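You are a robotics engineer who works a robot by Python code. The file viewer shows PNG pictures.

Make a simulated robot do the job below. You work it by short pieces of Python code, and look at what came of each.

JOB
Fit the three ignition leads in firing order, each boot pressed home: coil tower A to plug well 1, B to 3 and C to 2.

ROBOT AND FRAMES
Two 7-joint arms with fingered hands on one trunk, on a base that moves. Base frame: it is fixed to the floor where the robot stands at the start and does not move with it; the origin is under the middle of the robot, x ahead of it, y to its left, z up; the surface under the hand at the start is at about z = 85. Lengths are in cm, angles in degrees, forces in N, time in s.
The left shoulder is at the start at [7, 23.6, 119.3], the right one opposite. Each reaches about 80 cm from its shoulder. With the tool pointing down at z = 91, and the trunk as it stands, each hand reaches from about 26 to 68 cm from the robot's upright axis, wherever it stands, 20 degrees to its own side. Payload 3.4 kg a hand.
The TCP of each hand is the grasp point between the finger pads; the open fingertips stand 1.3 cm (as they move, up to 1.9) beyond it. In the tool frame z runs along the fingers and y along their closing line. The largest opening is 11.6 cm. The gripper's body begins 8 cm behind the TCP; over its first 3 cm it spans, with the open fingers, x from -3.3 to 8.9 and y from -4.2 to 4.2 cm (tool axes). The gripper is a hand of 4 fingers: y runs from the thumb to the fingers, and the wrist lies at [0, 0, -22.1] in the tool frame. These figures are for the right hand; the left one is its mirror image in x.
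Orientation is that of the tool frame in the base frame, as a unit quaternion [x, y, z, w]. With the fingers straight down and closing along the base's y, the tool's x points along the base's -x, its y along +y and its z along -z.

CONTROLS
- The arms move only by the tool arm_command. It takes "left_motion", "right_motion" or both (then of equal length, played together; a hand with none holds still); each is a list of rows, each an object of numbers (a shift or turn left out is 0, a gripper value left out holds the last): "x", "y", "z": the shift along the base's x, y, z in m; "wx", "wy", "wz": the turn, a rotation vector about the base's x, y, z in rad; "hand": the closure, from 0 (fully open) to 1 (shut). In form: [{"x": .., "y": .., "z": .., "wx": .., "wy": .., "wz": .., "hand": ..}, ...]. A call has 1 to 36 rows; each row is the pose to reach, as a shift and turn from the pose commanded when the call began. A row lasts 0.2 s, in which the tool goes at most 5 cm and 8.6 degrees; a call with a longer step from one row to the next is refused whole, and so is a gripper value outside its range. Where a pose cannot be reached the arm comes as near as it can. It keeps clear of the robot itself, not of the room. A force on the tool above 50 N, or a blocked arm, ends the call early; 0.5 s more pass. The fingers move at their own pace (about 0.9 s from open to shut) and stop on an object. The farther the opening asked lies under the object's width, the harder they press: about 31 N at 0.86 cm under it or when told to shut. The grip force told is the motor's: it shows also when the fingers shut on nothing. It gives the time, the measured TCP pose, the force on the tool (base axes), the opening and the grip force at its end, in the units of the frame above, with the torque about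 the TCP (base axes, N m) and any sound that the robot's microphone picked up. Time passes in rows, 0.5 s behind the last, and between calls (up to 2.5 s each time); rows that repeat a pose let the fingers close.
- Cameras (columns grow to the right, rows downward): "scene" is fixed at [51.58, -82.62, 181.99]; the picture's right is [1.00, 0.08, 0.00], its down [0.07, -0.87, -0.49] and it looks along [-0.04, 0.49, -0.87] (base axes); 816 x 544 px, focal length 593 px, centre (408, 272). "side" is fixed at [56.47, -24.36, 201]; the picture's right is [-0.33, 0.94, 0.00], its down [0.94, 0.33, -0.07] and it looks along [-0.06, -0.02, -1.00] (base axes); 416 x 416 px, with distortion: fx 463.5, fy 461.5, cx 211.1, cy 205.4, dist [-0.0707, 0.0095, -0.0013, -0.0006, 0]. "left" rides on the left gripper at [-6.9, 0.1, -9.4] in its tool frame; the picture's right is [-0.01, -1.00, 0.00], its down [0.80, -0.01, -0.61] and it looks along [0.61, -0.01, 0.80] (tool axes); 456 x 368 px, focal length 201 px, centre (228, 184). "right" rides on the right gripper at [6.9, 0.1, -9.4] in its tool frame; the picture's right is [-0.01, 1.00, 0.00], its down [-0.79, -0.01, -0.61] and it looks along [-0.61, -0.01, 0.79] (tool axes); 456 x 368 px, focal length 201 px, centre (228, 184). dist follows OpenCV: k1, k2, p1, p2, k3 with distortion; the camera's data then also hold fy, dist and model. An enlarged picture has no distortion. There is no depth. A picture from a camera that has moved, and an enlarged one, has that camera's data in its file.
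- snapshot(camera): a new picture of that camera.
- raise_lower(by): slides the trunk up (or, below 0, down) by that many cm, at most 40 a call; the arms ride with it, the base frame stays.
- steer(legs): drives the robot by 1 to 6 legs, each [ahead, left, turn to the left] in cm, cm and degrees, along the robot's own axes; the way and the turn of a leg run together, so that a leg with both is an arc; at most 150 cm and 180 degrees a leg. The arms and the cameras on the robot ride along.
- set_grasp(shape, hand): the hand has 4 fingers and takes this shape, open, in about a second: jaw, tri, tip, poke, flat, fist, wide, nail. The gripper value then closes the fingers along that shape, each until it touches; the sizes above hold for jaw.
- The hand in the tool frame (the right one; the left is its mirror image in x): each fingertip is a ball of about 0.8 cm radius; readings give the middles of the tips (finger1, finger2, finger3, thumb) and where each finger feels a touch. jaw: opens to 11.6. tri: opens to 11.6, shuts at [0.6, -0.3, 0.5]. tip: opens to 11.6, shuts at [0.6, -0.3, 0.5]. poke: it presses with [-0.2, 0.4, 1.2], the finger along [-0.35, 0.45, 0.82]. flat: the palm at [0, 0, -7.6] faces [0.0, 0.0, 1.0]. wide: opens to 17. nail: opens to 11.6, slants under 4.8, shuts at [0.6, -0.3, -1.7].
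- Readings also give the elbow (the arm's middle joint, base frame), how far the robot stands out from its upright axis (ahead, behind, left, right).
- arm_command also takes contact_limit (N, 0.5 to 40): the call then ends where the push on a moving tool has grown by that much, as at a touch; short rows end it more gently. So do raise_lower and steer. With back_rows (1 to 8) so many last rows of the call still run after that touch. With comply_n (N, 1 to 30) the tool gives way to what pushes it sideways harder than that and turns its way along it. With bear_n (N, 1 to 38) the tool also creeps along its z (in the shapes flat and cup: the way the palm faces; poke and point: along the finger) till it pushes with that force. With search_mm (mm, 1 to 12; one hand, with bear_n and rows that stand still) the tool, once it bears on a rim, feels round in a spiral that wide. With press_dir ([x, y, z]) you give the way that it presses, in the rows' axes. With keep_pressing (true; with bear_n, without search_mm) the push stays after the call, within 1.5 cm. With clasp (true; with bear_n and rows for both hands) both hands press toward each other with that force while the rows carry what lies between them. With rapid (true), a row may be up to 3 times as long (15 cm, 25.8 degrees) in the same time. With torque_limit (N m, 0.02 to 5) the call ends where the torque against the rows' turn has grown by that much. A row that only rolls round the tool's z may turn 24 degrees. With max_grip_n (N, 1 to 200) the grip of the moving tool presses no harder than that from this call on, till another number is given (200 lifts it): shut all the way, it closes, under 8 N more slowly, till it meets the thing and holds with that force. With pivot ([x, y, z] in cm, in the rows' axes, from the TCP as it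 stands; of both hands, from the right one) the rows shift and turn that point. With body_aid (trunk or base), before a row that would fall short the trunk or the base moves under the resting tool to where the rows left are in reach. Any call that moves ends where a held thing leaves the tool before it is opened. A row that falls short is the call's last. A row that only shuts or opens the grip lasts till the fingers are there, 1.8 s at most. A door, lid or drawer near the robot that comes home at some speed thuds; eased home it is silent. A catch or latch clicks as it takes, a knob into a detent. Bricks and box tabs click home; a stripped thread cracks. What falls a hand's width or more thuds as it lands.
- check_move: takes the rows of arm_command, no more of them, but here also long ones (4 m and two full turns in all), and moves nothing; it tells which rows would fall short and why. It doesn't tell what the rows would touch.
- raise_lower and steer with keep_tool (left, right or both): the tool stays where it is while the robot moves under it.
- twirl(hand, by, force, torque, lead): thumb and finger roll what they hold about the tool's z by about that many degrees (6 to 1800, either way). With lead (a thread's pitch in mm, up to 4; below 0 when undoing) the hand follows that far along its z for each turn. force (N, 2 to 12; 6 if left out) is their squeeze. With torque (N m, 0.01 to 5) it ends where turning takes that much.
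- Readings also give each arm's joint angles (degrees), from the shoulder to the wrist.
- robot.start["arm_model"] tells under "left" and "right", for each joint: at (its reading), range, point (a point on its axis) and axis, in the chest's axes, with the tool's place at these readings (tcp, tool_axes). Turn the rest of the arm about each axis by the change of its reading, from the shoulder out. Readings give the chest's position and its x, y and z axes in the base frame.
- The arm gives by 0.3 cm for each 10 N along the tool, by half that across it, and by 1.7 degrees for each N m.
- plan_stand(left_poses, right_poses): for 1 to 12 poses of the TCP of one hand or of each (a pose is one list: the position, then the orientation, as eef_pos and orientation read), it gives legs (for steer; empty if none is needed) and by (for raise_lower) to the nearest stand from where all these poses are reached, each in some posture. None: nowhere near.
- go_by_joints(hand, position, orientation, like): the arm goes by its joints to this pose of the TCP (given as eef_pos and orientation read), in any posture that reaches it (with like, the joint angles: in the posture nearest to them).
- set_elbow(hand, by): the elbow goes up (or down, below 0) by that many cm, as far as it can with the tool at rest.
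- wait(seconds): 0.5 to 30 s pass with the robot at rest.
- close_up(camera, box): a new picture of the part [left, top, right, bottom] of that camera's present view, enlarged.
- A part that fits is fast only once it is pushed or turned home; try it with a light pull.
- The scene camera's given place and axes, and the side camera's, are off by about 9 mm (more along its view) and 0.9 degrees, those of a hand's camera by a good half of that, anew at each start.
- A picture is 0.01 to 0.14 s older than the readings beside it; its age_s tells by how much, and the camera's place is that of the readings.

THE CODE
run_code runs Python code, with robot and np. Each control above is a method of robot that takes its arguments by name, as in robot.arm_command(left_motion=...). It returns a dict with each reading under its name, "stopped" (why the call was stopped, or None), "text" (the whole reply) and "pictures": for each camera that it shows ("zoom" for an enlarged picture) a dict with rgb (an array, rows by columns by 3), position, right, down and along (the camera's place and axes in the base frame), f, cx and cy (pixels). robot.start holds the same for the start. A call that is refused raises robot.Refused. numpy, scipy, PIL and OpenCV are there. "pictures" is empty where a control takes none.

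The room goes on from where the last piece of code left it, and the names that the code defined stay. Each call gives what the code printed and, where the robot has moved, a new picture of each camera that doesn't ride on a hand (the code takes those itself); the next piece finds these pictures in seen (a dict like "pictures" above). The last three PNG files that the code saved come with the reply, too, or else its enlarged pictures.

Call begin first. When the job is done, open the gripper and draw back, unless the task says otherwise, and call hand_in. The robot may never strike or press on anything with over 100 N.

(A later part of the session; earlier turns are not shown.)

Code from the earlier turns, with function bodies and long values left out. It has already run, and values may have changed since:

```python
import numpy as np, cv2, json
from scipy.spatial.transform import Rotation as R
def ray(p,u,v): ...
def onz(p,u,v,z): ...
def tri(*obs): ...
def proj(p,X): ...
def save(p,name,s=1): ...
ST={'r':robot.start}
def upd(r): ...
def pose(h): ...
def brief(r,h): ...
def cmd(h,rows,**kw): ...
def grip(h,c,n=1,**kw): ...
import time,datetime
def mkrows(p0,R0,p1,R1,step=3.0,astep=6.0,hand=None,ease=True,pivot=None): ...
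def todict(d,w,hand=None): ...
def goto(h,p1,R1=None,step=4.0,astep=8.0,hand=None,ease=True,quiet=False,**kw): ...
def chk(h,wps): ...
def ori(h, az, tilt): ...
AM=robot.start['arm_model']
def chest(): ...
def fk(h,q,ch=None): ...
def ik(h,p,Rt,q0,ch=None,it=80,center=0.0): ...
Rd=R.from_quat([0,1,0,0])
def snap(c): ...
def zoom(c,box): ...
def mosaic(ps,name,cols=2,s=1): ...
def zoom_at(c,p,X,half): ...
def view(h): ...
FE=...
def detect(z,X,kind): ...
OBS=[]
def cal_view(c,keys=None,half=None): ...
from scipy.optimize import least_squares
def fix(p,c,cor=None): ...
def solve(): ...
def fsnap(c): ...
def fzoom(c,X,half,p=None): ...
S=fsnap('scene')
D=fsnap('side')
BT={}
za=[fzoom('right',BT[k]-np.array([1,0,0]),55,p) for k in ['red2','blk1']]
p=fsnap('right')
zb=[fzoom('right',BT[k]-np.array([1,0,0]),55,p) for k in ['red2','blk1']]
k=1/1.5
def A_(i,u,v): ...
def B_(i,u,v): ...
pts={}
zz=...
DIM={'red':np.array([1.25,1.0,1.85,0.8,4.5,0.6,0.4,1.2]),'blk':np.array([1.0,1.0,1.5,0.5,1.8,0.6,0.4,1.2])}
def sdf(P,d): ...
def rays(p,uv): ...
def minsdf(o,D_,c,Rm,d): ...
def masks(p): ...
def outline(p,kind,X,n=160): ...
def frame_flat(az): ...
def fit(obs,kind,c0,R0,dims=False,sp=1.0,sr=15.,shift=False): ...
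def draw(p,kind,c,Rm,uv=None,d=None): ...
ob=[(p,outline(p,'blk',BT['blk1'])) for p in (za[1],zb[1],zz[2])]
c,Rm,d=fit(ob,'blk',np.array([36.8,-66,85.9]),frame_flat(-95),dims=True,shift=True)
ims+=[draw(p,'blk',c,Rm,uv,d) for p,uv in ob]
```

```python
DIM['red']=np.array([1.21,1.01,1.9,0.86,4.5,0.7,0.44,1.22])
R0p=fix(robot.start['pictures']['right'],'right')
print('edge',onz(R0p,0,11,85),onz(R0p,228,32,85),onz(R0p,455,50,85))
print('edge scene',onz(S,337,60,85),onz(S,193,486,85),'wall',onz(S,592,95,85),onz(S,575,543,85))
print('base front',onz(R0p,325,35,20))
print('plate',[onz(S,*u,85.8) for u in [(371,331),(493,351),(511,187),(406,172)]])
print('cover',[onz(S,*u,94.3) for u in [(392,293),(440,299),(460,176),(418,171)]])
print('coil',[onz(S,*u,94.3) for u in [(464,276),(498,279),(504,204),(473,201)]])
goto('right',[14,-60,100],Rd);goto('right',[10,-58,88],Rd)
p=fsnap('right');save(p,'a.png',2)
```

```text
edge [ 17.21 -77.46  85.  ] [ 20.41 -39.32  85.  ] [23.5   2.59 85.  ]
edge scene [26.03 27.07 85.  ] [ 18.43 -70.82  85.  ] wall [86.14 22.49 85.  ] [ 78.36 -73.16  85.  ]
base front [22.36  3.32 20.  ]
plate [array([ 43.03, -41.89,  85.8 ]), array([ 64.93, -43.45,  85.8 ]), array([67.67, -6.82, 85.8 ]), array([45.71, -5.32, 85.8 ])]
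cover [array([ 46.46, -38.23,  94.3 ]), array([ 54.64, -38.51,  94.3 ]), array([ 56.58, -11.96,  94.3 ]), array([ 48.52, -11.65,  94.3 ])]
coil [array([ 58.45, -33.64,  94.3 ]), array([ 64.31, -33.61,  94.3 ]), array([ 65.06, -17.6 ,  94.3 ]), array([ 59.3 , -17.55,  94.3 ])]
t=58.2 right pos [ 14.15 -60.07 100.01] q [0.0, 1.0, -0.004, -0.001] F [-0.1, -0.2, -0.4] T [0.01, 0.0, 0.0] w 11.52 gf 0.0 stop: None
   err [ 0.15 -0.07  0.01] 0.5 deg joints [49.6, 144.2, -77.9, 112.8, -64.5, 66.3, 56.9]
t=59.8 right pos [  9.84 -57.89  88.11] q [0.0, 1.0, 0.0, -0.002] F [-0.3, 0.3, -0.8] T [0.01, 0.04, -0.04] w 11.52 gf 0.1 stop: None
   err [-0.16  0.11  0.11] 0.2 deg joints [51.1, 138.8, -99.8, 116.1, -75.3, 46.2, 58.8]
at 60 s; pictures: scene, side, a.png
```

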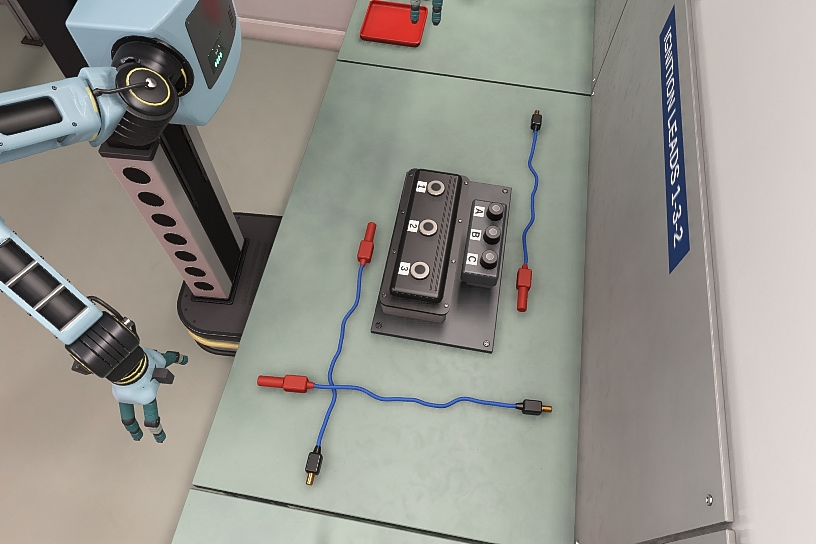

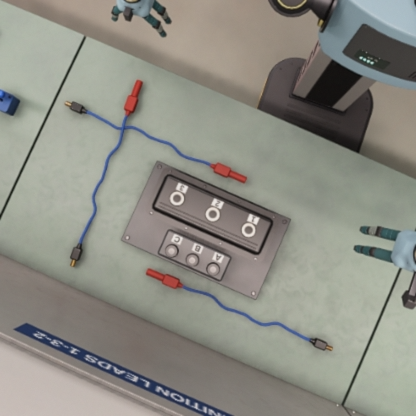

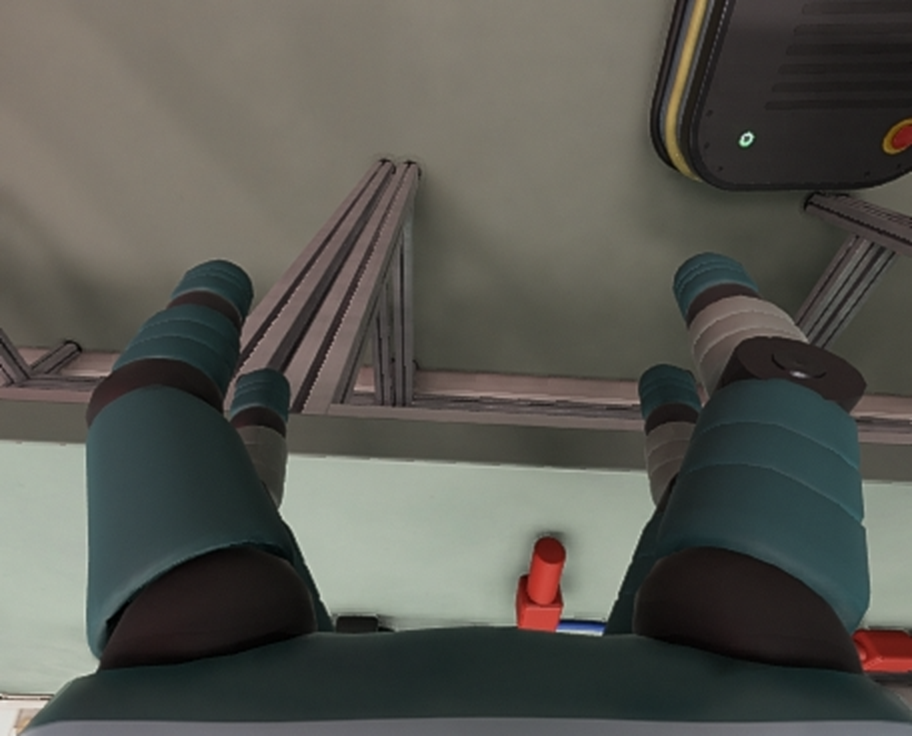

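```python
goto('right',[14,-58,105],Rd)
def pinch_off(h):  # pinch point of the pair away from the camera, tool frame
    return np.array([-1.9 if h=='right' else 1.9,0,0.45])
def tcp_for(h,P,Rt): return np.array(P,float)-Rt.apply(pinch_off(h))
def ori_ins(h,az,th): return ori(h,az,th-90)
rng=np.random.default_rng(0)
def chest_at(bx,by,hd,z):
    Rz=R.from_euler('z',hd,degrees=True).as_matrix();return np.array([bx,by,z])+Rz@[0.2,-0.35,0],Rz
def margin(h,q):
    rg=np.array(AM[h]['range']);return np.minimum(q-rg[:,0],rg[:,1]-q).min()
SEED={'right':[[100,40,-110,90,-70,60,0],[100,40,-110,90,70,-60,0],[100,40,-90,90,70,60,0],[100,40,-90,90,-70,-60,0],[100,40,-110,90,-70,60,130],[100,40,-110,90,-70,60,-130]]}
SEED['left']=SEED['right']
def best_ik(h,p,Rt,ch=None):
    out=[]
    for s in SEED[h]:
        q,ep,ea,pts=ik(h,p,Rt,s,ch,it=45,center=0.1)
        if ep<0.3 and ea<1:out.append((margin(h,q),q,pts))
    out.sort(key=lambda a:-a[0]);return out
T={'red2':([31.4,-53.3,86.05],180),'blk2':([71.6,-53,86.05],0),'blk1':([36.8,-66,86.05],-95),'red1':([40,-25.6,86.05],87),'red3':([70.3,-28,86.05],-92),'blk3':([72.8,11.2,86.05],86)}
t0=time.time()
for h,b in [('right',(0,0,0,119)),('right',(5,-25,-5,119)),('left',(5,-25,-5,119))]:
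    ch=chest_at(*b);print(h,b)
    for k,(P,az) in T.items():
        Rt=ori(h,az,60);o=best_ik(h,tcp_for(h,P,Rt),Rt,ch)
        print('  ',k,(round(o[0][0]),o[0][1].round(),o[0][2][3].round()) if o else None)
    for k,az in [('C',-95),('A',-95),('A',85),('w2',175),('w2',-95),('w2',85)]:
        Rt=ori_ins(h,az,60);o=best_ik(h,tcp_for(h,FE[k]+[0,0,2],Rt),Rt,ch)
        print('  ',k,az,(round(o[0][0]),o[0][1].round(),o[0][2][3].round()) if o else None)
print(time.time()-t0)
```

```text
t=61.7 right pos [ 13.92 -58.05 104.79] q [0.001, 1.0, 0.0, -0.001] F [0.5, -0.1, -0.7] T [-0.02, 0.02, -0.02] w 11.52 gf 0.1 stop: None
   err [-0.08 -0.05 -0.21] 0.2 deg joints [66.4, 145.3, -71.8, 115.4, -71.0, 85.5, 62.5]
right (0, 0, 0, 119)
   red2 None
   blk2 (9, array([ 61.,  35., -46.,  11., 118., -28.,  20.]), array([ 29., -38., 110.]))
   blk1 (29, array([  75.,   81., -110.,   92.,   30.,  -86., -142.]), array([ 14., -50., 116.]))
   red1 (15, array([ 47.,  79., -77.,  96., 149., -58., -17.]), array([ 13., -50., 114.]))
   red3 None
   blk3 None
   C -95 (15, array([ 87.,  28., -89.,  17., -61.,  91.,  -7.]), array([ 32., -34., 118.]))
   A -95 (38, array([  93.,   30., -106.,   41.,  -47.,   77.,    9.]), array([ 32., -35., 120.]))
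   A 85 None
   w2 175 (19, array([ 91.,  66., -98., 125.,  58., -72., -20.]), array([ 21., -48., 119.]))
   w2 -95 (46, array([ 91.,  63., -98.,  88., -61.,  69.,  22.]), array([ 22., -47., 119.]))
   w2 85 (18, array([ 104.,   24., -117.,   82.,  -90.,   97., -121.]), array([ 33., -33., 124.]))
right (5, -25, -5, 119)
   red2 (12, array([  87.,   43., -123.,   90.,  -55.,  103.,  125.]), array([ 30., -68., 117.]))
   blk2 (41, array([ 35.,  32., -43.,  81.,  11., -38., 131.]), array([ 24., -64., 101.]))
   blk1 (14, array([ -9.,  -9.,  -3., 117., 109.,  98., -17.]), array([  9., -45.,  92.]))
   red1 (29, array([ 51.,  49., -86., 115., 102., -28.,  35.]), array([ 24., -69., 107.]))
   red3 None
   blk3 None
   C -95 (45, array([ 87.,  22., -89.,  64., -69.,  69.,  37.]), array([ 35., -59., 118.]))
   A -95 (26, array([ 87.,   3., -89.,  49., -71.,  68.,  41.]), array([ 37., -50., 118.]))
   A 85 None
   w2 175 (31, array([  98.,    8., -103.,  107.,   64.,  -81.,   13.]), array([ 37., -53., 122.]))
   w2 -95 (47, array([  92.,   30., -100.,   97.,  -75.,   54.,   62.]), array([ 34., -62., 120.]))
   w2 85 None
left (5, -25, -5, 119)
   red2 None
   blk2 None
   blk1 None
   red1 None
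   red3 None
   blk3 None
   C -95 None
   A -95 (10, array([  91.,  -12., -101.,   29.,   77., -105.,   39.]), array([ 39., -13., 119.]))
   A 85 (45, array([ 90.,  36., -95.,  69., -61.,  70.,  28.]), array([ 39.,   9., 119.]))
   w2 175 (21, array([  98.,   29., -105.,  123.,   60.,  -81.,    9.]), array([ 40.,   7., 122.]))
   w2 -95 (15, array([ 102.,   -6., -114.,   70.,  -79.,  100., -110.]), array([ 40., -10., 124.]))
   w2 85 (39, array([ 91.,  47., -98., 105., -73.,  58.,  51.]), array([ 36.,  14., 119.]))
15.144691467285156
at 62 s; pictures: scene, side
```

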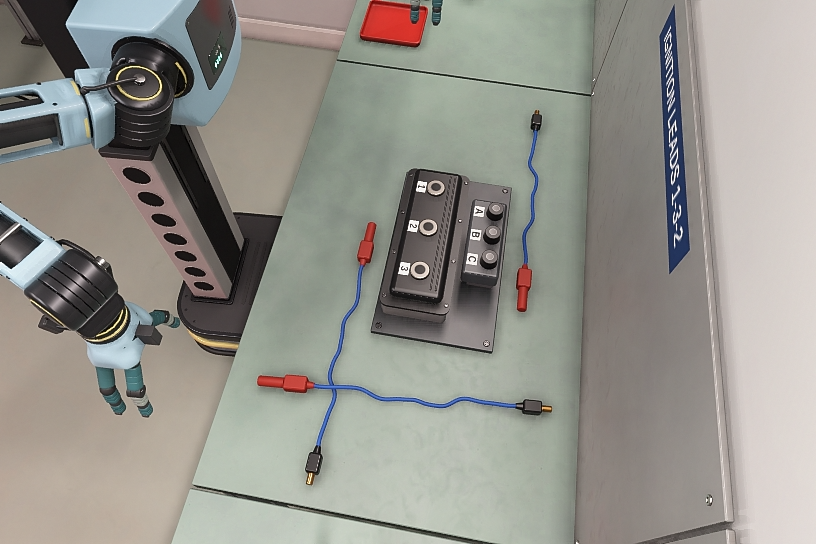

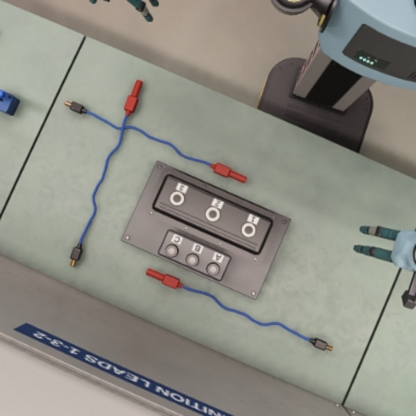

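```python
goto('right',[42,-40,112],Rd)
Rt=ori('right',-90,0)
o=best_ik('right',[44,-38,112],Rt);print([(round(a[0]),a[1].round()) for a in o])
q,_,_,_=ik('right',[44,-38,112],Rt,[95,45,-100,90,-70,85,20],center=0.1);print(q)
r=upd(robot.go_by_joints(hand='right',position=[44,-38,112],orientation=Rt.as_quat().tolist(),like=q.tolist()));brief(r,'right');print(r['right_joint angles'])
r=upd(robot.steer(legs=[[4,-22,-4]]));print(r['text'])
```

```text
t=65.1 right pos [ 42.14 -40.02 112.03] q [0.002, 1.0, 0.0, 0.001] F [-0.2, 0.1, 0.3] T [0.0, -0.02, 0.01] w 11.52 gf 0.1 stop: None
   err [ 0.14 -0.02  0.03] 0.3 deg joints [90.2, 75.8, -63.4, 101.2, -84.6, 116.0, 116.7]
[(9, array([ 125.,   71., -106.,   98.,  -77.,  106.,   27.])), (9, array([ 123.,   72., -104.,   98.,  -77.,  106.,   27.])), (8, array([ 121.,   72., -101.,   98.,  -78.,  107.,   27.])), (8, array([119.,  72., -99.,  98., -78., 107.,  27.])), (7, array([ 116.,   72.,  -96.,   98.,  101., -108., -153.])), (6, array([ 114.,   72.,  -93.,   98.,  101., -109., -153.]))]
[117.84  71.89 -97.42  97.82 -78.59 107.61  27.15]
t=67.0 right pos [ 44.09 -38.03 112.03] q [-0.707, 0.707, 0.004, 0.0] F [0.1, -0.2, 0.7] T [-0.01, 0.02, 0.02] w 11.52 gf 0.1 stop: None
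[113.9, 71.8, -91.7, 97.7, -79.1, 109.7, 27.9]
time: 69.2
left_eef_pos: [51.9, -15.01, 117.28]
left_orientation: [0.036, 0.999, 0.002, -0.001]
left_force: [0.9, -0.7, -0.2]
left_ft_torque: [-0.01, 0.01, 0.02]
left_width: 11.59
left_finger_force: 0.0
left_shape: jaw
left_fingertips: [[-1.91, 6.57, 0.48], [1.92, 6.66, 0.49], [1.87, -6.71, 0.54], [-1.9, -6.6, 0.48]]
left_joint angles: [117.0, 27.1, -90.3, 82.2, -67.4, 104.8, -32.0]
left_elbow: [35.32, 9.54, 130.51]
right_eef_pos: [44.46, -62.85, 111.98]
right_orientation: [-0.68, 0.733, 0.005, 0.0]
right_force: [-0.8, 0.1, -0.6]
right_ft_torque: [0.04, 0.01, 0.0]
right_width: 11.52
right_finger_force: 0.1
right_shape: jaw
right_fingertips: [[1.87, 6.51, 0.45], [-1.89, 6.52, 0.46], [-1.89, -6.56, 0.42], [1.8, -6.6, 0.35]]
right_joint angles: [113.8, 71.9, -91.6, 97.9, -79.1, 109.7, 28.0]
right_elbow: [17.06, -71.66, 123.55]
trunk travel left (down, up): [-69.7, 24.3]
robot x, y, heading: [3.14, -21.38, -3.9]
stands out: [57.5, 26.3, 39.6, 55.1]
chest position: [3.62, -21.95, 119.07]
chest axes: [[0.9975, -0.071, -0.0031], [0.071, 0.9975, 0.0023], [0.0029, -0.0025, 1.0]]
at 69 s; pictures: scene, side
```

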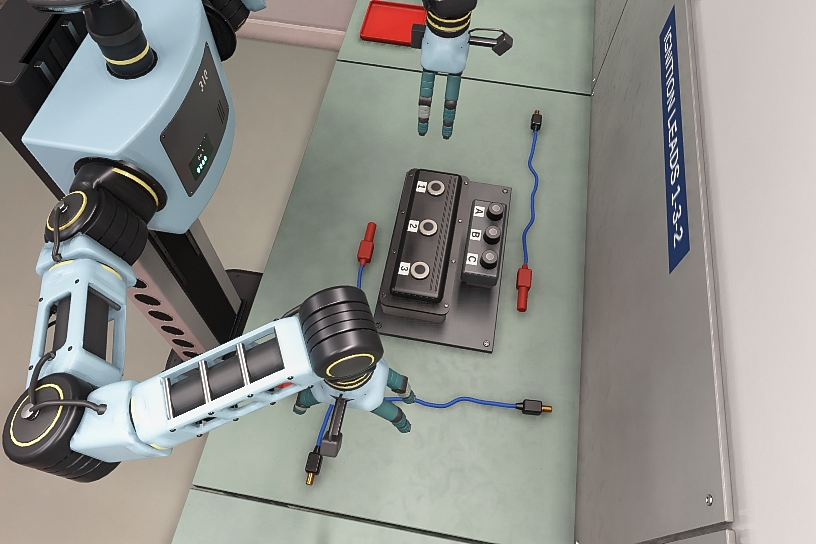

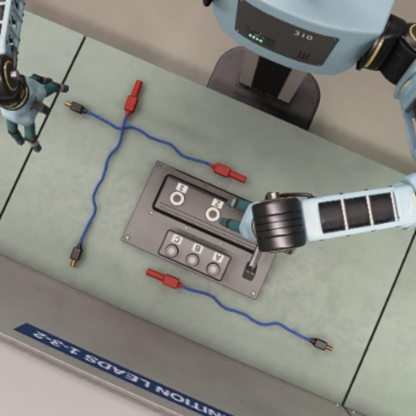

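```python
_snap0=snap
def cal_view(c,keys=None,half=None):
    p=snap(c);pf=fix(p,c);out=[];n=len(set(o['view'] for o in OBS))+np.random.rand()
    for k in keys or FE:
        X=np.array(FE[k]);d=(X-pf['position'])@pf['along']
        if d<3:continue
        u,v=proj(pf,X);H,W=p['rgb'].shape[:2]
        if not(10<u<W-10 and 10<v<H-10):continue
        z=zoom_at(c,pf,X,half or W/11.5);dd=detect(fix(z,c),X,'w' if k[0]=='w' else 't')
        if dd is not None:
            OBS.append(dict(c=c,view=n,k=k,z={a:b for a,b in z.items() if a!='rgb'},uv=dd[:2]));out.append((k,(onz(fix(z,c),dd[0],dd[1],X[2])-X)[:2].round(2).tolist()))
    print(c,out);return pf
ps=[]
for pos,Rt in [([58,-22,107],ori('left',0,0)),([56,-24,106],ori('left',45,0)),([56,-22,106],ori('left',90,0)),([56,-14,103],ori('left',90,-20)),([54,-24,106],ori('left',135,0)),([54,-24,110],ori('left',90,20))]:
    goto('left',pos,Rt);ps.append(cal_view('left'))
mosaic(ps,'a.png',3)
solve()
```

```text
t=70.9 left pos [ 57.82 -21.93 106.93] q [0.001, 1.0, 0.001, -0.001] F [0.4, 0.0, 0.0] T [0.04, -0.01, -0.01] w 11.59 gf 0.1 stop: None
   err [-0.18  0.07 -0.07] 0.2 deg joints [105.6, 10.8, -95.7, 63.2, -75.1, 94.5, -33.8]
left [('w1', [0.3, -0.34]), ('w2', [0.25, -0.26]), ('A', [0.09, -0.31]), ('B', [0.08, -0.28]), ('C', [0.08, -0.25])]
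t=73.2 left pos [ 56.1  -24.13 106.03] q [-0.384, 0.923, -0.001, 0.002] F [-0.2, -0.4, 0.7] T [0.0, 0.01, -0.01] w 11.59 gf 0.2 stop: None
   err [ 0.1  -0.13  0.03] 0.3 deg joints [106.6, 9.5, -97.9, 67.1, -73.3, 91.6, 15.9]
left [('w1', [0.3, -0.18]), ('w2', [0.27, -0.11]), ('w3', [0.26, -0.01]), ('A', [0.17, -0.19]), ('B', [0.14, -0.15]), ('C', [0.12, -0.11])]
t=75.5 left pos [ 55.77 -21.83 106.02] q [-0.707, 0.707, 0.0, 0.003] F [-0.6, 0.6, -0.3] T [0.01, 0.02, -0.02] w 11.59 gf 0.0 stop: None
   err [-0.23  0.17  0.02] 0.3 deg joints [110.3, 13.3, -102.8, 71.5, -69.1, 89.1, 59.8]
left [('w1', [0.34, -0.22]), ('w2', [0.31, -0.15]), ('w3', [0.3, -0.05]), ('A', [0.22, -0.25]), ('B', [0.2, -0.19]), ('C', [0.17, -0.13])]
t=76.9 left pos [ 56.04 -13.92 102.92] q [-0.695, 0.697, -0.125, -0.126] F [0.2, 0.4, 0.2] T [0.06, 0.01, -0.01] w 11.59 gf 0.0 stop: None
   err [ 0.04  0.08 -0.08] 0.5 deg joints [102.9, 42.1, -98.8, 90.5, -67.5, 73.9, 49.8]
left [('w1', [0.33, -0.07]), ('w2', [0.32, 0.05]), ('w3', [0.32, 0.24]), ('A', [0.17, -0.06]), ('B', [0.15, 0.03]), ('C', [0.12, 0.15])]
t=79.4 left pos [ 53.94 -24.12 106.03] q [0.925, -0.381, -0.002, -0.002] F [0.1, -0.2, 0.2] T [-0.01, 0.0, 0.02] w 11.59 gf 0.1 stop: None
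   err [-0.06 -0.12  0.03] 0.4 deg joints [112.9, 10.7, -105.4, 73.4, -65.5, 86.8, 108.3]
left [('w3', [-0.25, 0.01]), ('A', [0.04, -0.07]), ('B', [0.02, -0.02]), ('C', [-0.01, 0.04])]
t=81.7 left pos [ 54.09 -23.98 109.92] q [-0.696, 0.697, 0.124, 0.119] F [0.1, 0.5, 0.4] T [0.01, -0.02, -0.02] w 11.59 gf 0.1 stop: None
   err [ 0.09  0.02 -0.08] 0.5 deg joints [113.5, -7.3, -105.8, 50.7, -70.5, 108.1, 57.3]
left [('w1', [0.31, -0.02]), ('w2', [0.28, 0.02]), ('w3', [0.25, 0.1]), ('A', [0.22, -0.06]), ('B', [0.19, -0.03]), ('C', [0.16, 0.02])]
right [-0.36  0.17  0.22 -0.23 -0.17  0.16] sd [0.07 0.07 0.08 0.12 0.12 0.13]
left [-0.   -0.07 -0.46 -0.21  0.22 -0.14] sd [0.06 0.08 0.08 0.13 0.13 0.1 ]
scene [ 0.16  0.27 -2.26 -0.05  0.68 -1.09] sd [0.42 0.4  0.36 0.22 0.23 0.16]
side [ 0.21  0.08 -0.37 -0.16  0.54  0.06] sd [0.61 0.54 0.36 0.29 0.33 0.17]
w1 [ 52.32 -15.37  94.59] [0.04 0.05 0.08]
w2 [ 51.58 -24.38  94.59] [0.04 0.04 0.08]
w3 [ 50.84 -33.4   94.58] [0.04 0.05 0.08]
A [ 63.48 -20.18  96.22] [0.04 0.04 0.08]
B [ 63.06 -25.32  96.22] [0.04 0.04 0.08]
C [ 62.65 -30.47  96.21] [0.05 0.04 0.08]
rms 1.2641482741947705 view errs [0.02 0.03 0.04 0.08 0.08 0.03]
at 82 s; pictures: scene, side, a.png
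```

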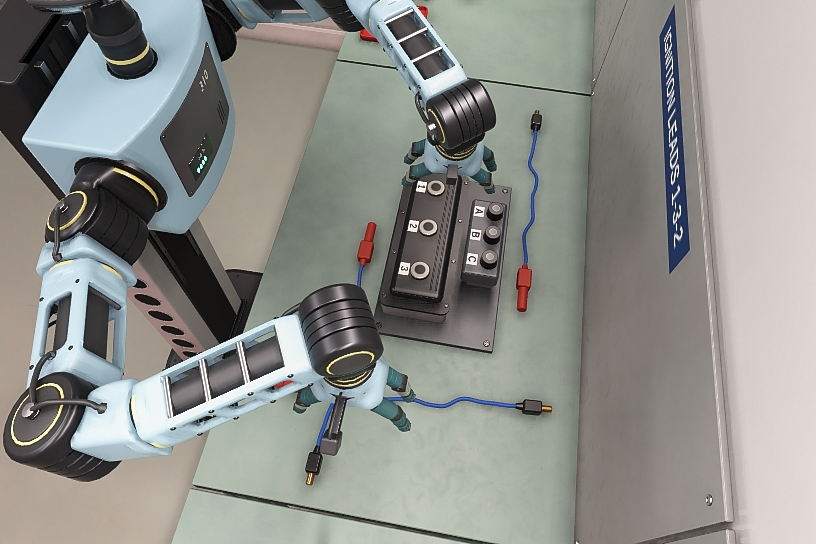

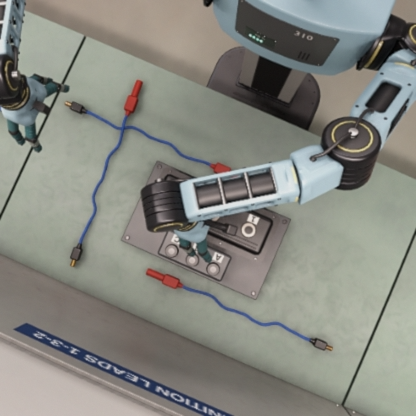

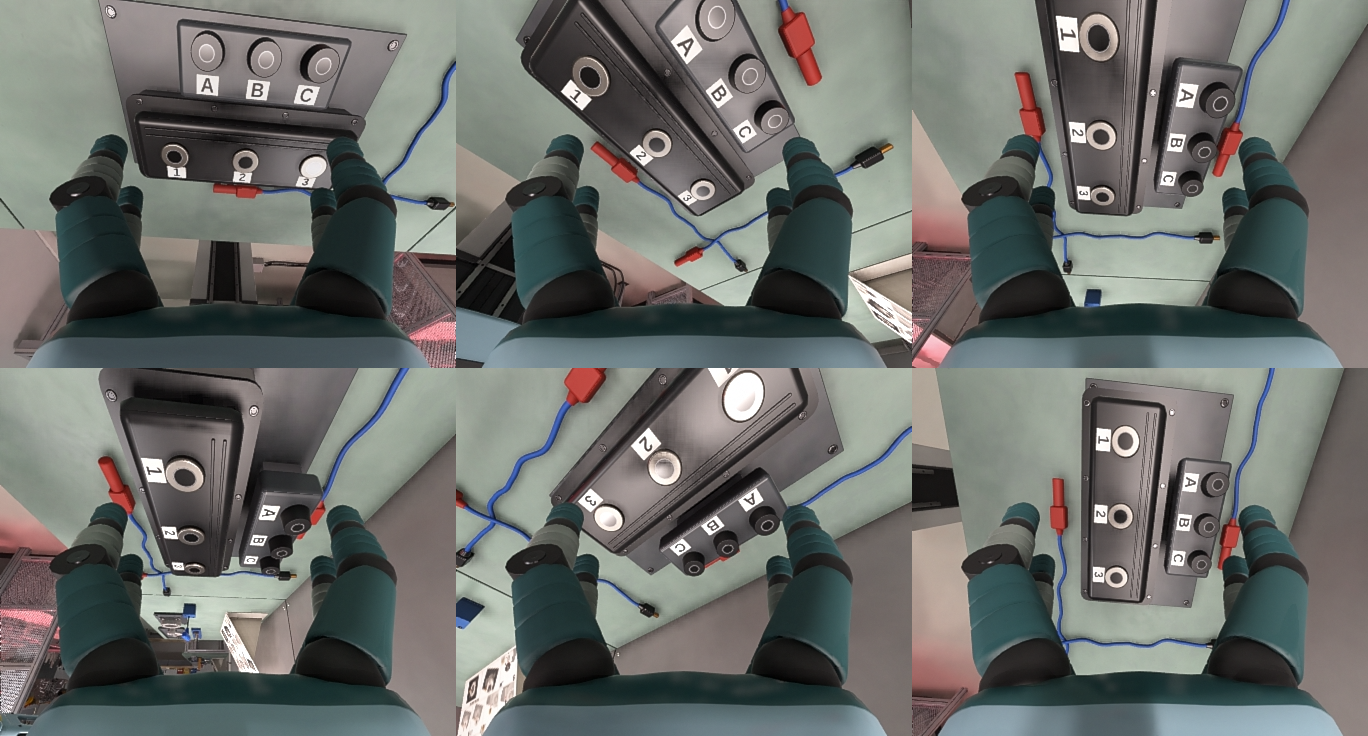

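```python
goto('left',[52,-4,108],ori('left',90,0))
Rt=ori('right',180,60);P=np.array([31.6,-53.35,86.05])
wps=[([42,-56,106],ori('right',-140,0)),([38,-53.4,102],ori('right',180,15)),(tcp_for('right',P+[0,0,6],Rt),Rt),(tcp_for('right',P,Rt),Rt)]
c=chk('right',wps);print(c['text'])
q=ST['r']['right_joint angles']
for p_,R_ in wps:
    q,ep,ea,pts=ik('right',p_,R_,q,center=0.1);print(q.round(),round(ep,2),round(ea,2),pts[3],pts[5])
```

```text
t=83.9 left pos [ 52.11  -3.86 108.2 ] q [-0.706, 0.708, 0.001, 0.004] F [0.2, 0.3, -0.3] T [-0.03, -0.02, -0.03] w 11.59 gf 0.1 stop: None
   err [0.11 0.14 0.2 ] 0.5 deg joints [117.0, 48.6, -104.3, 99.6, -72.1, 93.4, 53.3]
every row is in reach
right fingertips at the last pose, as now bent (base frame): [[29.7, -46.8, 89.3], [31.6, -46.8, 86.0], [31.6, -59.8, 86.1], [29.8, -59.9, 89.4]]
[107.  74. -93. 115. -80. 100.  87.] 0.0 0.0 [ 16.6  -71.74 122.14] [ 42.01 -56.01 128.14]
[ 107.   69. -102.  114.  -73.  103.  132.] 0.0 0.0 [ 18.82 -70.94 122.3 ] [ 43.74 -53.4  123.38]
[  95.   50. -122.   91.  -54.  113.  123.] 0.0 0.0 [ 26.7  -66.36 119.38] [ 50.22 -53.36 104.99]
[  84.   47. -119.   84.  -60.  109.  120.] 0.0 0.0 [ 27.68 -65.17 115.77] [ 50.22 -53.36  98.99]
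at 84 s; pictures: scene, side
```

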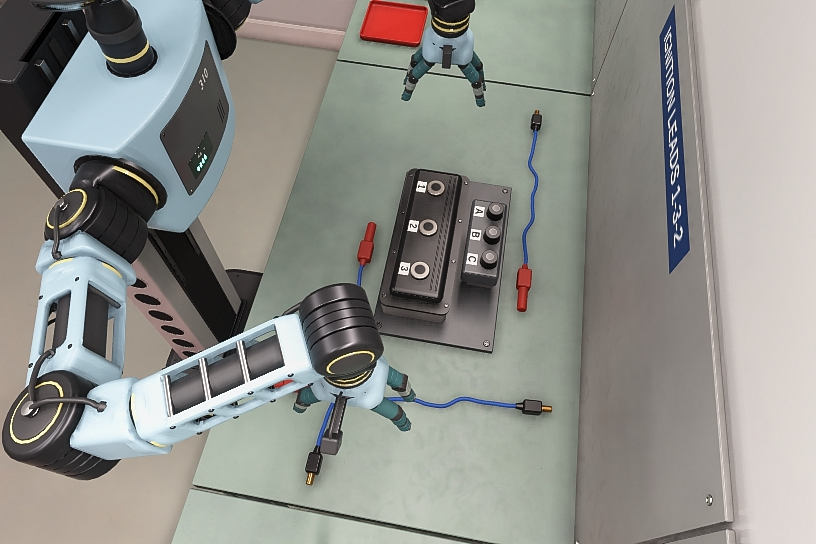

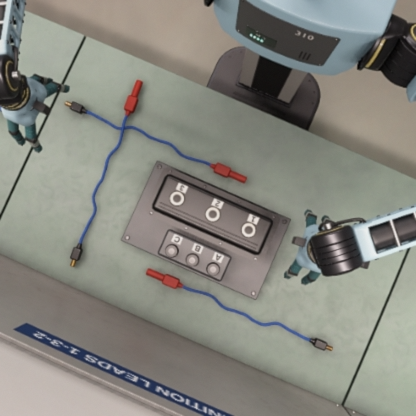

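```python
goto('right',*wps[0]);goto('right',*wps[1],hand=0.55)
goto('right',tcp_for('right',P+[0,0,4],Rt),Rt)
p=fsnap('right');z=fzoom('right',P-[2,0,0],90,p);mosaic([p,z],'a.png',2,1.7)
print(ST['r']['right_fingertips'])
```

```text
t=86.6 right pos [ 41.9  -55.86 106.03] q [-0.342, 0.94, 0.001, -0.002] F [1.2, 0.5, 0.0] T [-0.02, 0.04, -0.01] w 11.52 gf 0.0 stop: None
   err [-0.1   0.14  0.03] 0.3 deg joints [107.9, 74.1, -93.2, 115.1, -79.3, 100.6, 87.8]
t=88.7 right pos [ 38.06 -53.57 102.06] q [0.0, 0.992, -0.003, -0.128] F [-0.7, -0.4, -0.6] T [0.01, 0.05, -0.01] w 5.16 gf 0.0 stop: None
   err [ 0.06 -0.17  0.06] 0.5 deg joints [108.3, 69.4, -102.2, 114.9, -72.6, 103.0, 132.1]
t=90.9 right pos [ 31.26 -53.36  91.98] q [0.001, 0.865, 0.0, -0.503] F [0.1, 0.0, 0.2] T [0.01, 0.05, 0.06] w 5.2 gf 0.1 stop: None
   err [ 0.22 -0.01  0.06] 0.4 deg joints [89.1, 50.1, -117.4, 89.3, -57.3, 112.9, 123.6]
[[1.92, 3.44, 0.39], [-1.88, 3.4, 0.43], [-1.98, -3.36, 0.51], [1.87, -3.38, 0.48]]
at 91 s; pictures: scene, side, a.png
```

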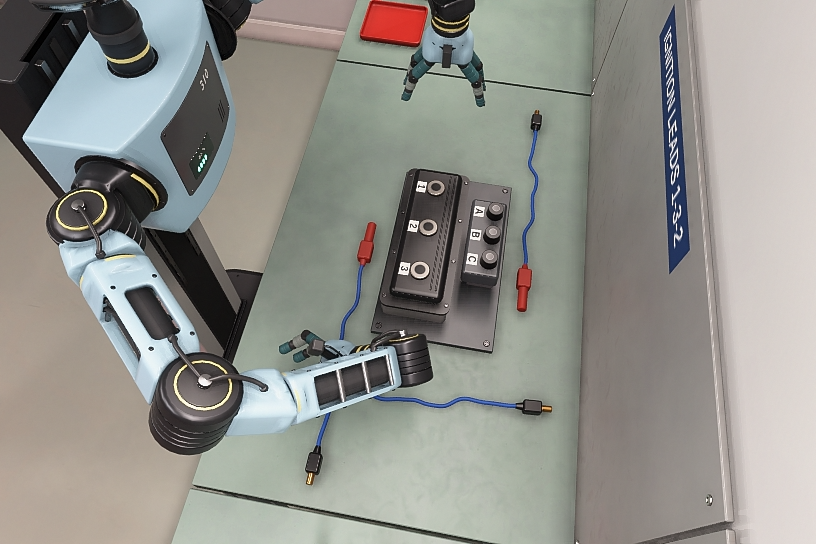

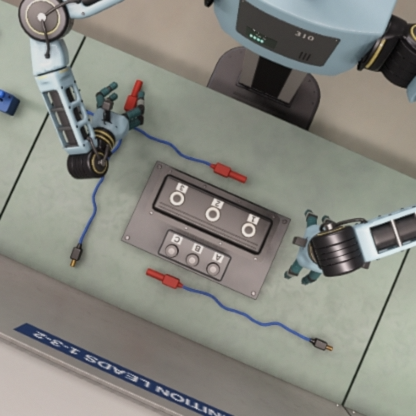

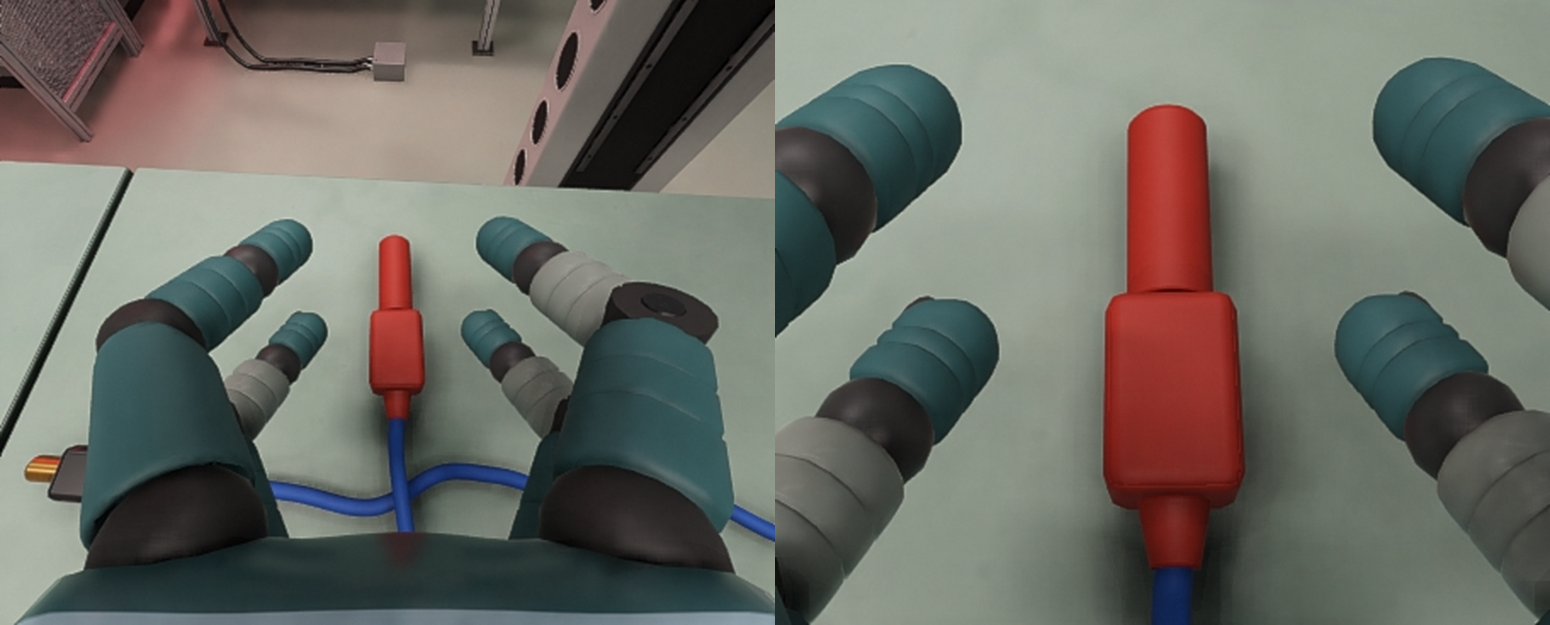

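```python
uv=outline(z,'red',P);c,Rm,_=fit([(z,uv)],'red',np.array([31.4,-53.35,86.05]),frame_flat(180));print(c,Rm[:,2])
def fine(h,p1,R1=None,tol=0.06,n=2,**kw):
    r=goto(h,p1,R1,quiet=True,**kw)
    for i in range(n):
        p,Rm=pose(h)
        if r['stopped'] or np.linalg.norm(p-p1)<tol*1.7:break
        r=goto(h,p1,R1,quiet=True,**kw)
    brief(r,h);print('   err',pose(h)[0]-p1);return r
def pinch(h):
    p,Rm=pose(h);return p+Rm.apply(pinch_off(h))
P=c+np.array([0.15,0,0]);P[2]=86.05
fine('right',tcp_for('right',P+[0,0,1.2],Rt),Rt,hand=0.62)
r=goto('right',tcp_for('right',P,Rt),Rt,step=0.3,contact_limit=3)
print(pinch('right'));print(r['text'])
p=fsnap('right');z=fzoom('right',P-[2,0,0],90,p);mosaic([p,z],'a.png',2,1.7)
```

```text
fit: med |e| 0.013 cm, inliers 0.96 
[ 31.47 -53.23  86.75] [-0.99  0.   -0.12]
t=92.4 right pos [ 31.1  -53.16  89.13] q [0.0, 0.866, 0.0, -0.499] F [0.6, 0.4, 0.3] T [0.01, -0.01, 0.01] w 4.4 gf 0.0 stop: None
   err [0.04 0.07 0.01]
t=94.0 right pos [ 31.14 -53.23  87.99] q [0.0, 0.866, 0.0, -0.499] F [0.2, 0.4, -0.5] T [0.0, -0.01, 0.01] w 4.4 gf 0.1 stop: None
   err [0.08 0.   0.07] 0.1 deg joints [84.2, 47.5, -118.2, 85.0, -59.9, 109.0, 120.7]
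[ 31.7  -53.23  86.12]
time: 94.0
left_eef_pos: [52.08, -3.88, 107.92]
left_orientation: [-0.706, 0.708, -0.001, 0.002]
left_force: [0.8, 0.0, -1.4]
left_ft_torque: [-0.01, 0.01, -0.05]
left_width: 11.59
left_finger_force: 0.1
left_shape: jaw
left_fingertips: [[-1.91, 6.57, 0.48], [1.92, 6.66, 0.49], [1.87, -6.71, 0.54], [-1.9, -6.6, 0.48]]
left_joint angles: [118.2, 48.7, -105.6, 99.7, -71.3, 92.6, 52.9]
left_elbow: [31.02, 18.68, 127.86]
right_eef_pos: [31.14, -53.23, 87.99]
right_orientation: [0.0, 0.866, 0.0, -0.499]
right_force: [0.2, 0.4, -0.5]
right_ft_torque: [0.0, -0.01, 0.01]
right_width: 4.4
right_finger_force: 0.1
right_shape: jaw
right_fingertips: [[1.95, 3.05, 0.49], [-1.86, 2.97, 0.42], [-1.93, -3.0, 0.5], [1.93, -2.92, 0.53]]
right_joint angles: [84.2, 47.5, -118.2, 85.0, -59.9, 109.0, 120.7]
right_elbow: [27.44, -65.46, 115.66]
right joints allow a turn about the tool's z of: [60.0, -290.0]
trunk travel left (down, up): [-69.7, 24.3]
robot x, y, heading: [3.14, -21.38, -3.9]
stands out: [55.3, 26.3, 49.4, 49.5]
chest position: [3.69, -21.63, 119.07]
chest axes: [[0.9975, -0.0707, -0.0029], [0.0707, 0.9975, 0.0002], [0.0029, -0.0004, 1.0]]
at 94 s; pictures: scene, side, a.png
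```

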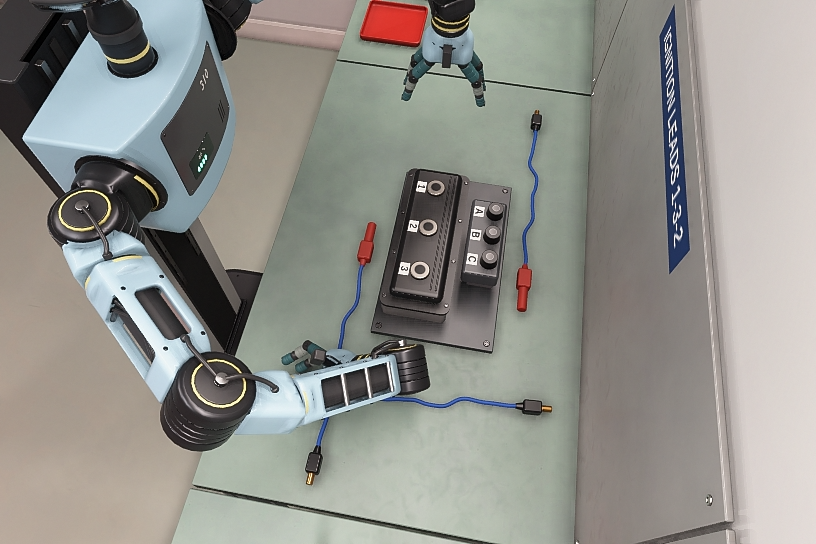

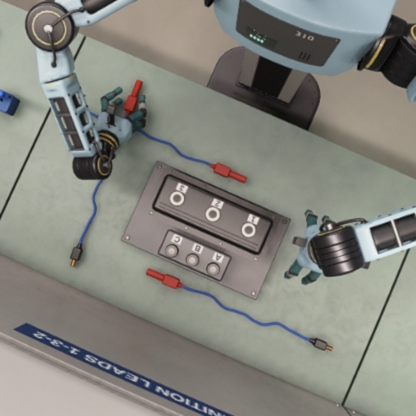

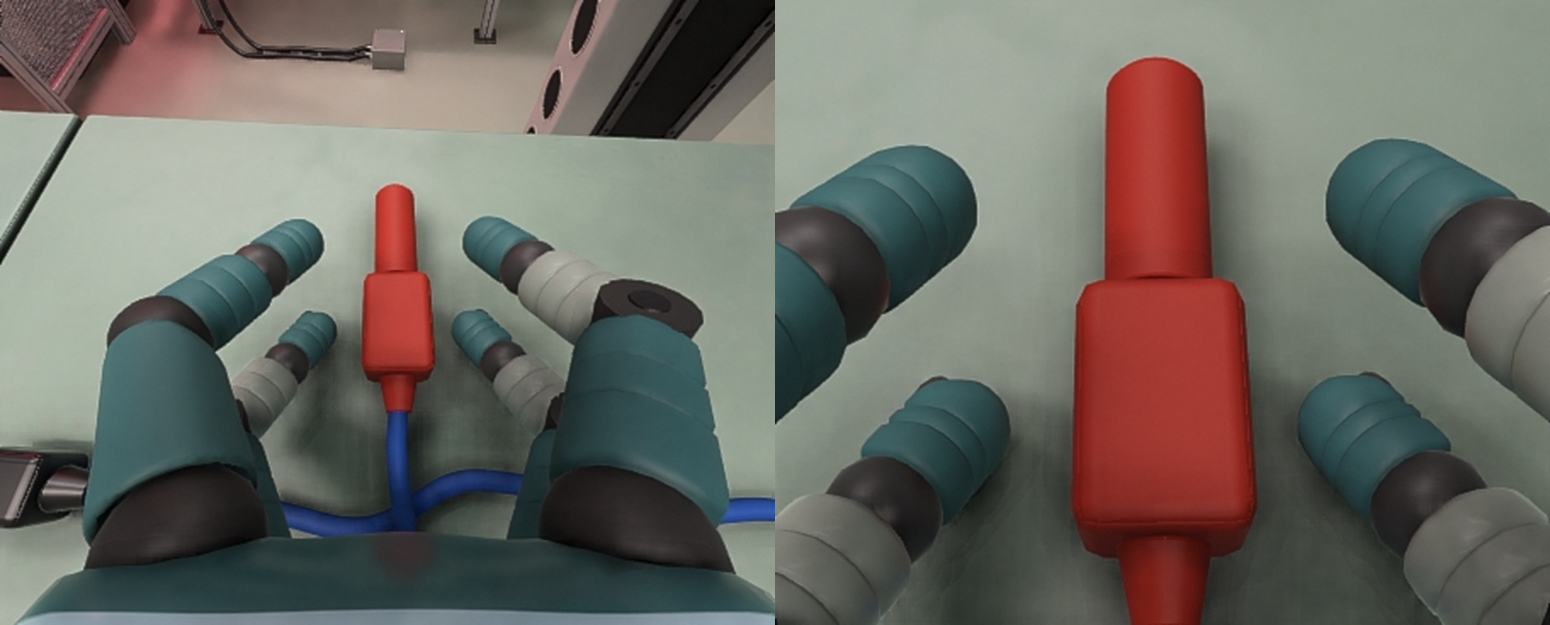

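```python
zprev=None
ob=[(q_,outline(q_,'red',P)) for q_ in (za[0],zb[0],zz[0],z)]
c,Rm,d=fit(ob,'red',np.array([31.4,-53.3,86.0]),frame_flat(180),dims=True,shift=True);print(c,Rm[:,2],Rm[:,1],d)
c1,Rm1,d1=fit(ob[3:],'red',c,Rm);print(c1,Rm1[:,2],Rm1[:,1])
mosaic([draw(q_,'red',c,Rm,uv,d) for q_,uv in ob],'a.png',2,1.7)
```

```text
fit: med |e| 0.010 cm, inliers 0.99 [-0.06 -0.12  0.   -0.04 -0.   -0.03  0.01  0.  ]
[ 31.37 -53.31  86.03] [-1.   -0.   -0.03] [-0.03 -0.02  1.  ] [1.26 1.02 1.91 0.89 4.52 0.71 0.45 1.27]
  fit: med |e| 0.008 cm, inliers 0.95 
[ 31.44 -53.34  86.55] [-1.    0.   -0.09] [-0.09  0.    1.  ]
at 94 s; pictures: a.png
```

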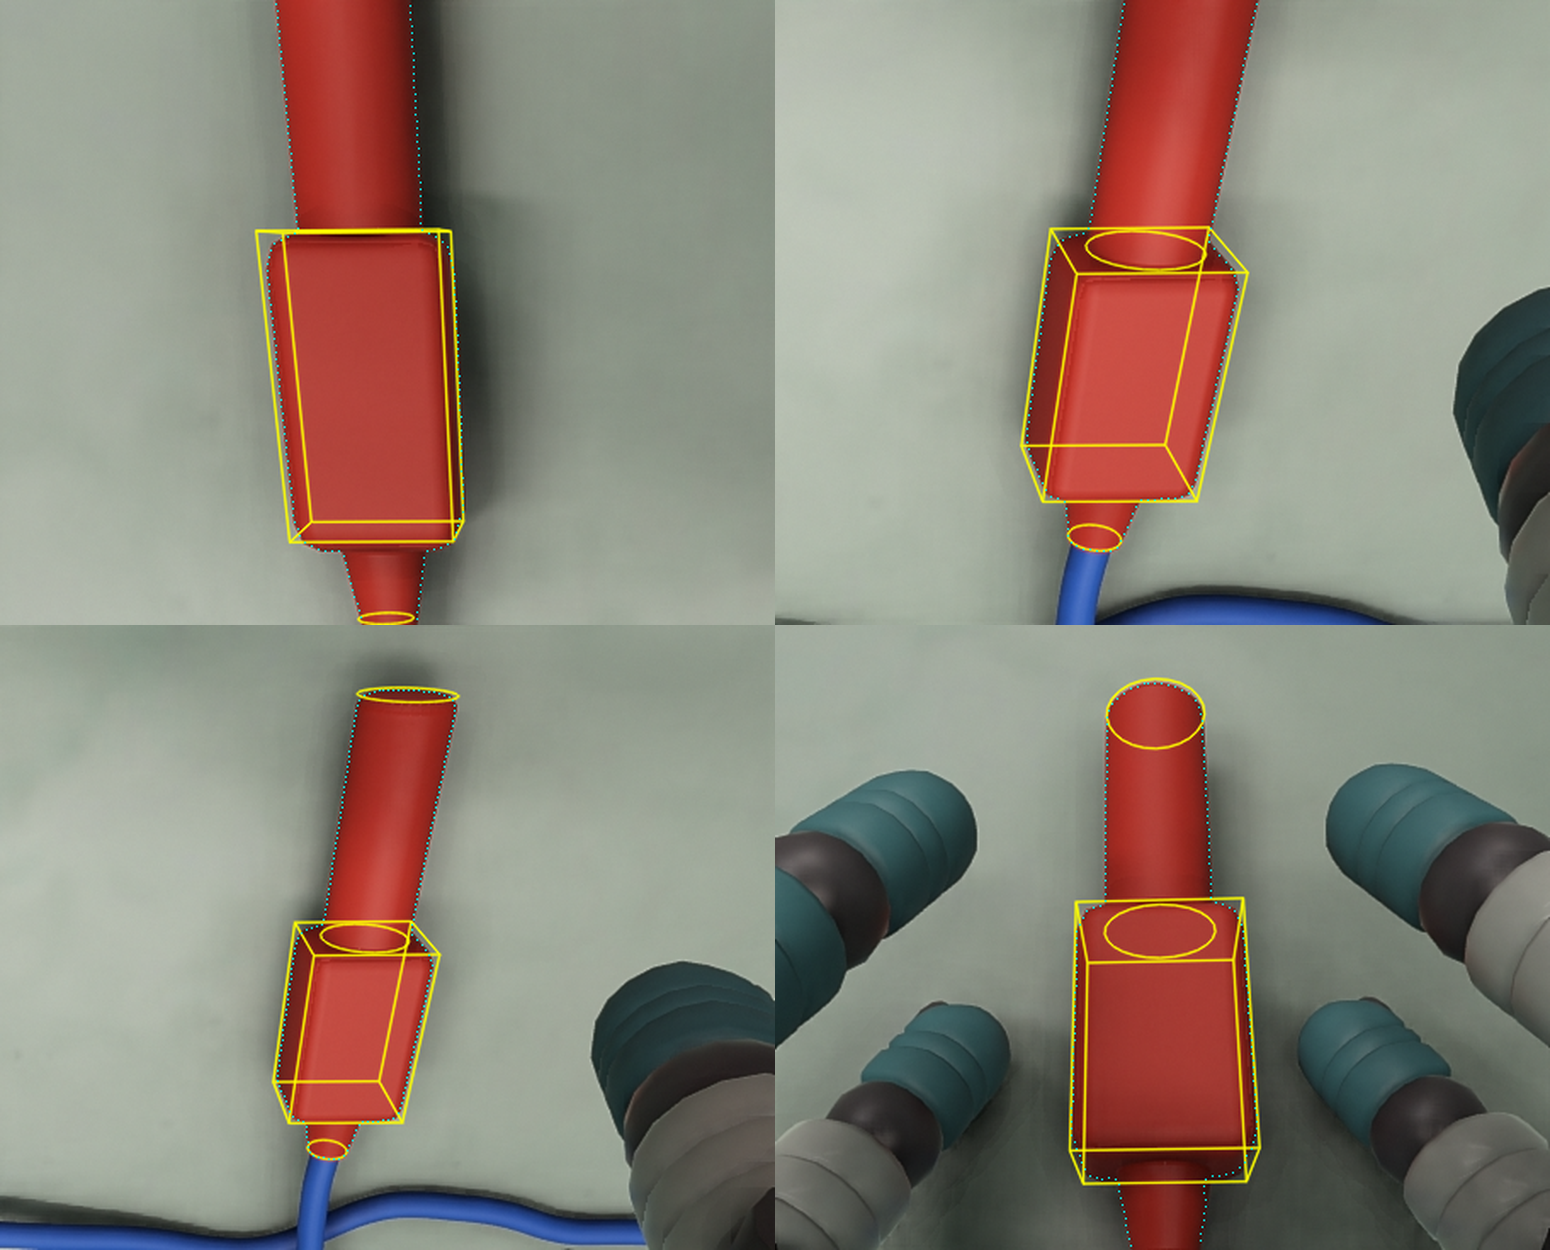

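```python
DIM['red']=np.array([1.25,1.02,1.91,0.89,4.52,0.71,0.45,1.26])
def drawtips(im,p,h):
    pp,Rr=pose(h)
    for t in ST['r'][h+'_fingertips']:
        X=pp+Rr.apply(t);u,v=proj(p,X);rad=0.8*p['f']/((X-p['position'])@p['along'])
        cv2.circle(im,(int(u),int(v)),int(rad),(255,0,255),1)
    return im
im0=drawtips(z['rgb'].copy(),z,'right')
def clos(w): return float(np.clip(1-w/11.55,0,1))
r=cmd('right',[{'hand':clos(w)} for w in (3.6,3.0,2.6,2.2,1.8,1.45,1.45,1.45)])
print(r['text'])
p=fsnap('right');z=fzoom('right',P-[2,0,0],90,p);mosaic([im0,drawtips(z['rgb'].copy(),z,'right')],'a.png',2,1.7)
```

```text
time: 101.0
left_eef_pos: [52.08, -3.88, 107.92]
left_orientation: [-0.706, 0.708, -0.001, 0.002]
left_force: [-0.8, -0.6, -0.2]
left_mean force: [0.09, 0.09, -0.02]
left_ft_torque: [-0.01, 0.0, 0.0]
left_width: 11.59
left_finger_force: 0.0
left_shape: jaw
left_fingertips: [[-1.91, 6.57, 0.48], [1.92, 6.66, 0.49], [1.87, -6.71, 0.54], [-1.9, -6.6, 0.48]]
left_joint angles: [118.2, 48.7, -105.6, 99.7, -71.3, 92.6, 52.9]
left_elbow: [31.02, 18.68, 127.86]
right_eef_pos: [31.12, -53.24, 87.98]
right_orientation: [0.0, 0.866, 0.0, -0.499]
right_force: [-0.4, -0.4, 0.1]
right_mean force: [-0.22, 0.11, -0.33]
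right_ft_torque: [-0.01, 0.04, 0.0]
right_width: 1.95
right_finger_force: 19.1
right_shape: jaw
right_fingertips: [[1.94, 0.25, -0.21], [-1.91, 1.82, 0.36], [-1.88, -1.8, 0.39], [1.9, -0.81, 0.0]]
right_touch: [-, [-1.9, 1.33, 0.44], [-1.9, -1.36, 0.31], -]
right_joint angles: [84.2, 47.5, -118.2, 85.1, -59.9, 109.0, 120.7]
right_elbow: [27.44, -65.46, 115.66]
right joints allow a turn about the tool's z of: [60.0, -290.0]
trunk travel left (down, up): [-69.7, 24.3]
robot x, y, heading: [3.14, -21.38, -3.9]
stands out: [55.3, 26.3, 49.4, 49.5]
chest position: [3.68, -21.63, 119.07]
chest axes: [[0.9975, -0.0707, -0.0028], [0.0707, 0.9975, 0.0002], [0.0028, -0.0004, 1.0]]
at 101 s; pictures: scene, side, a.png
```

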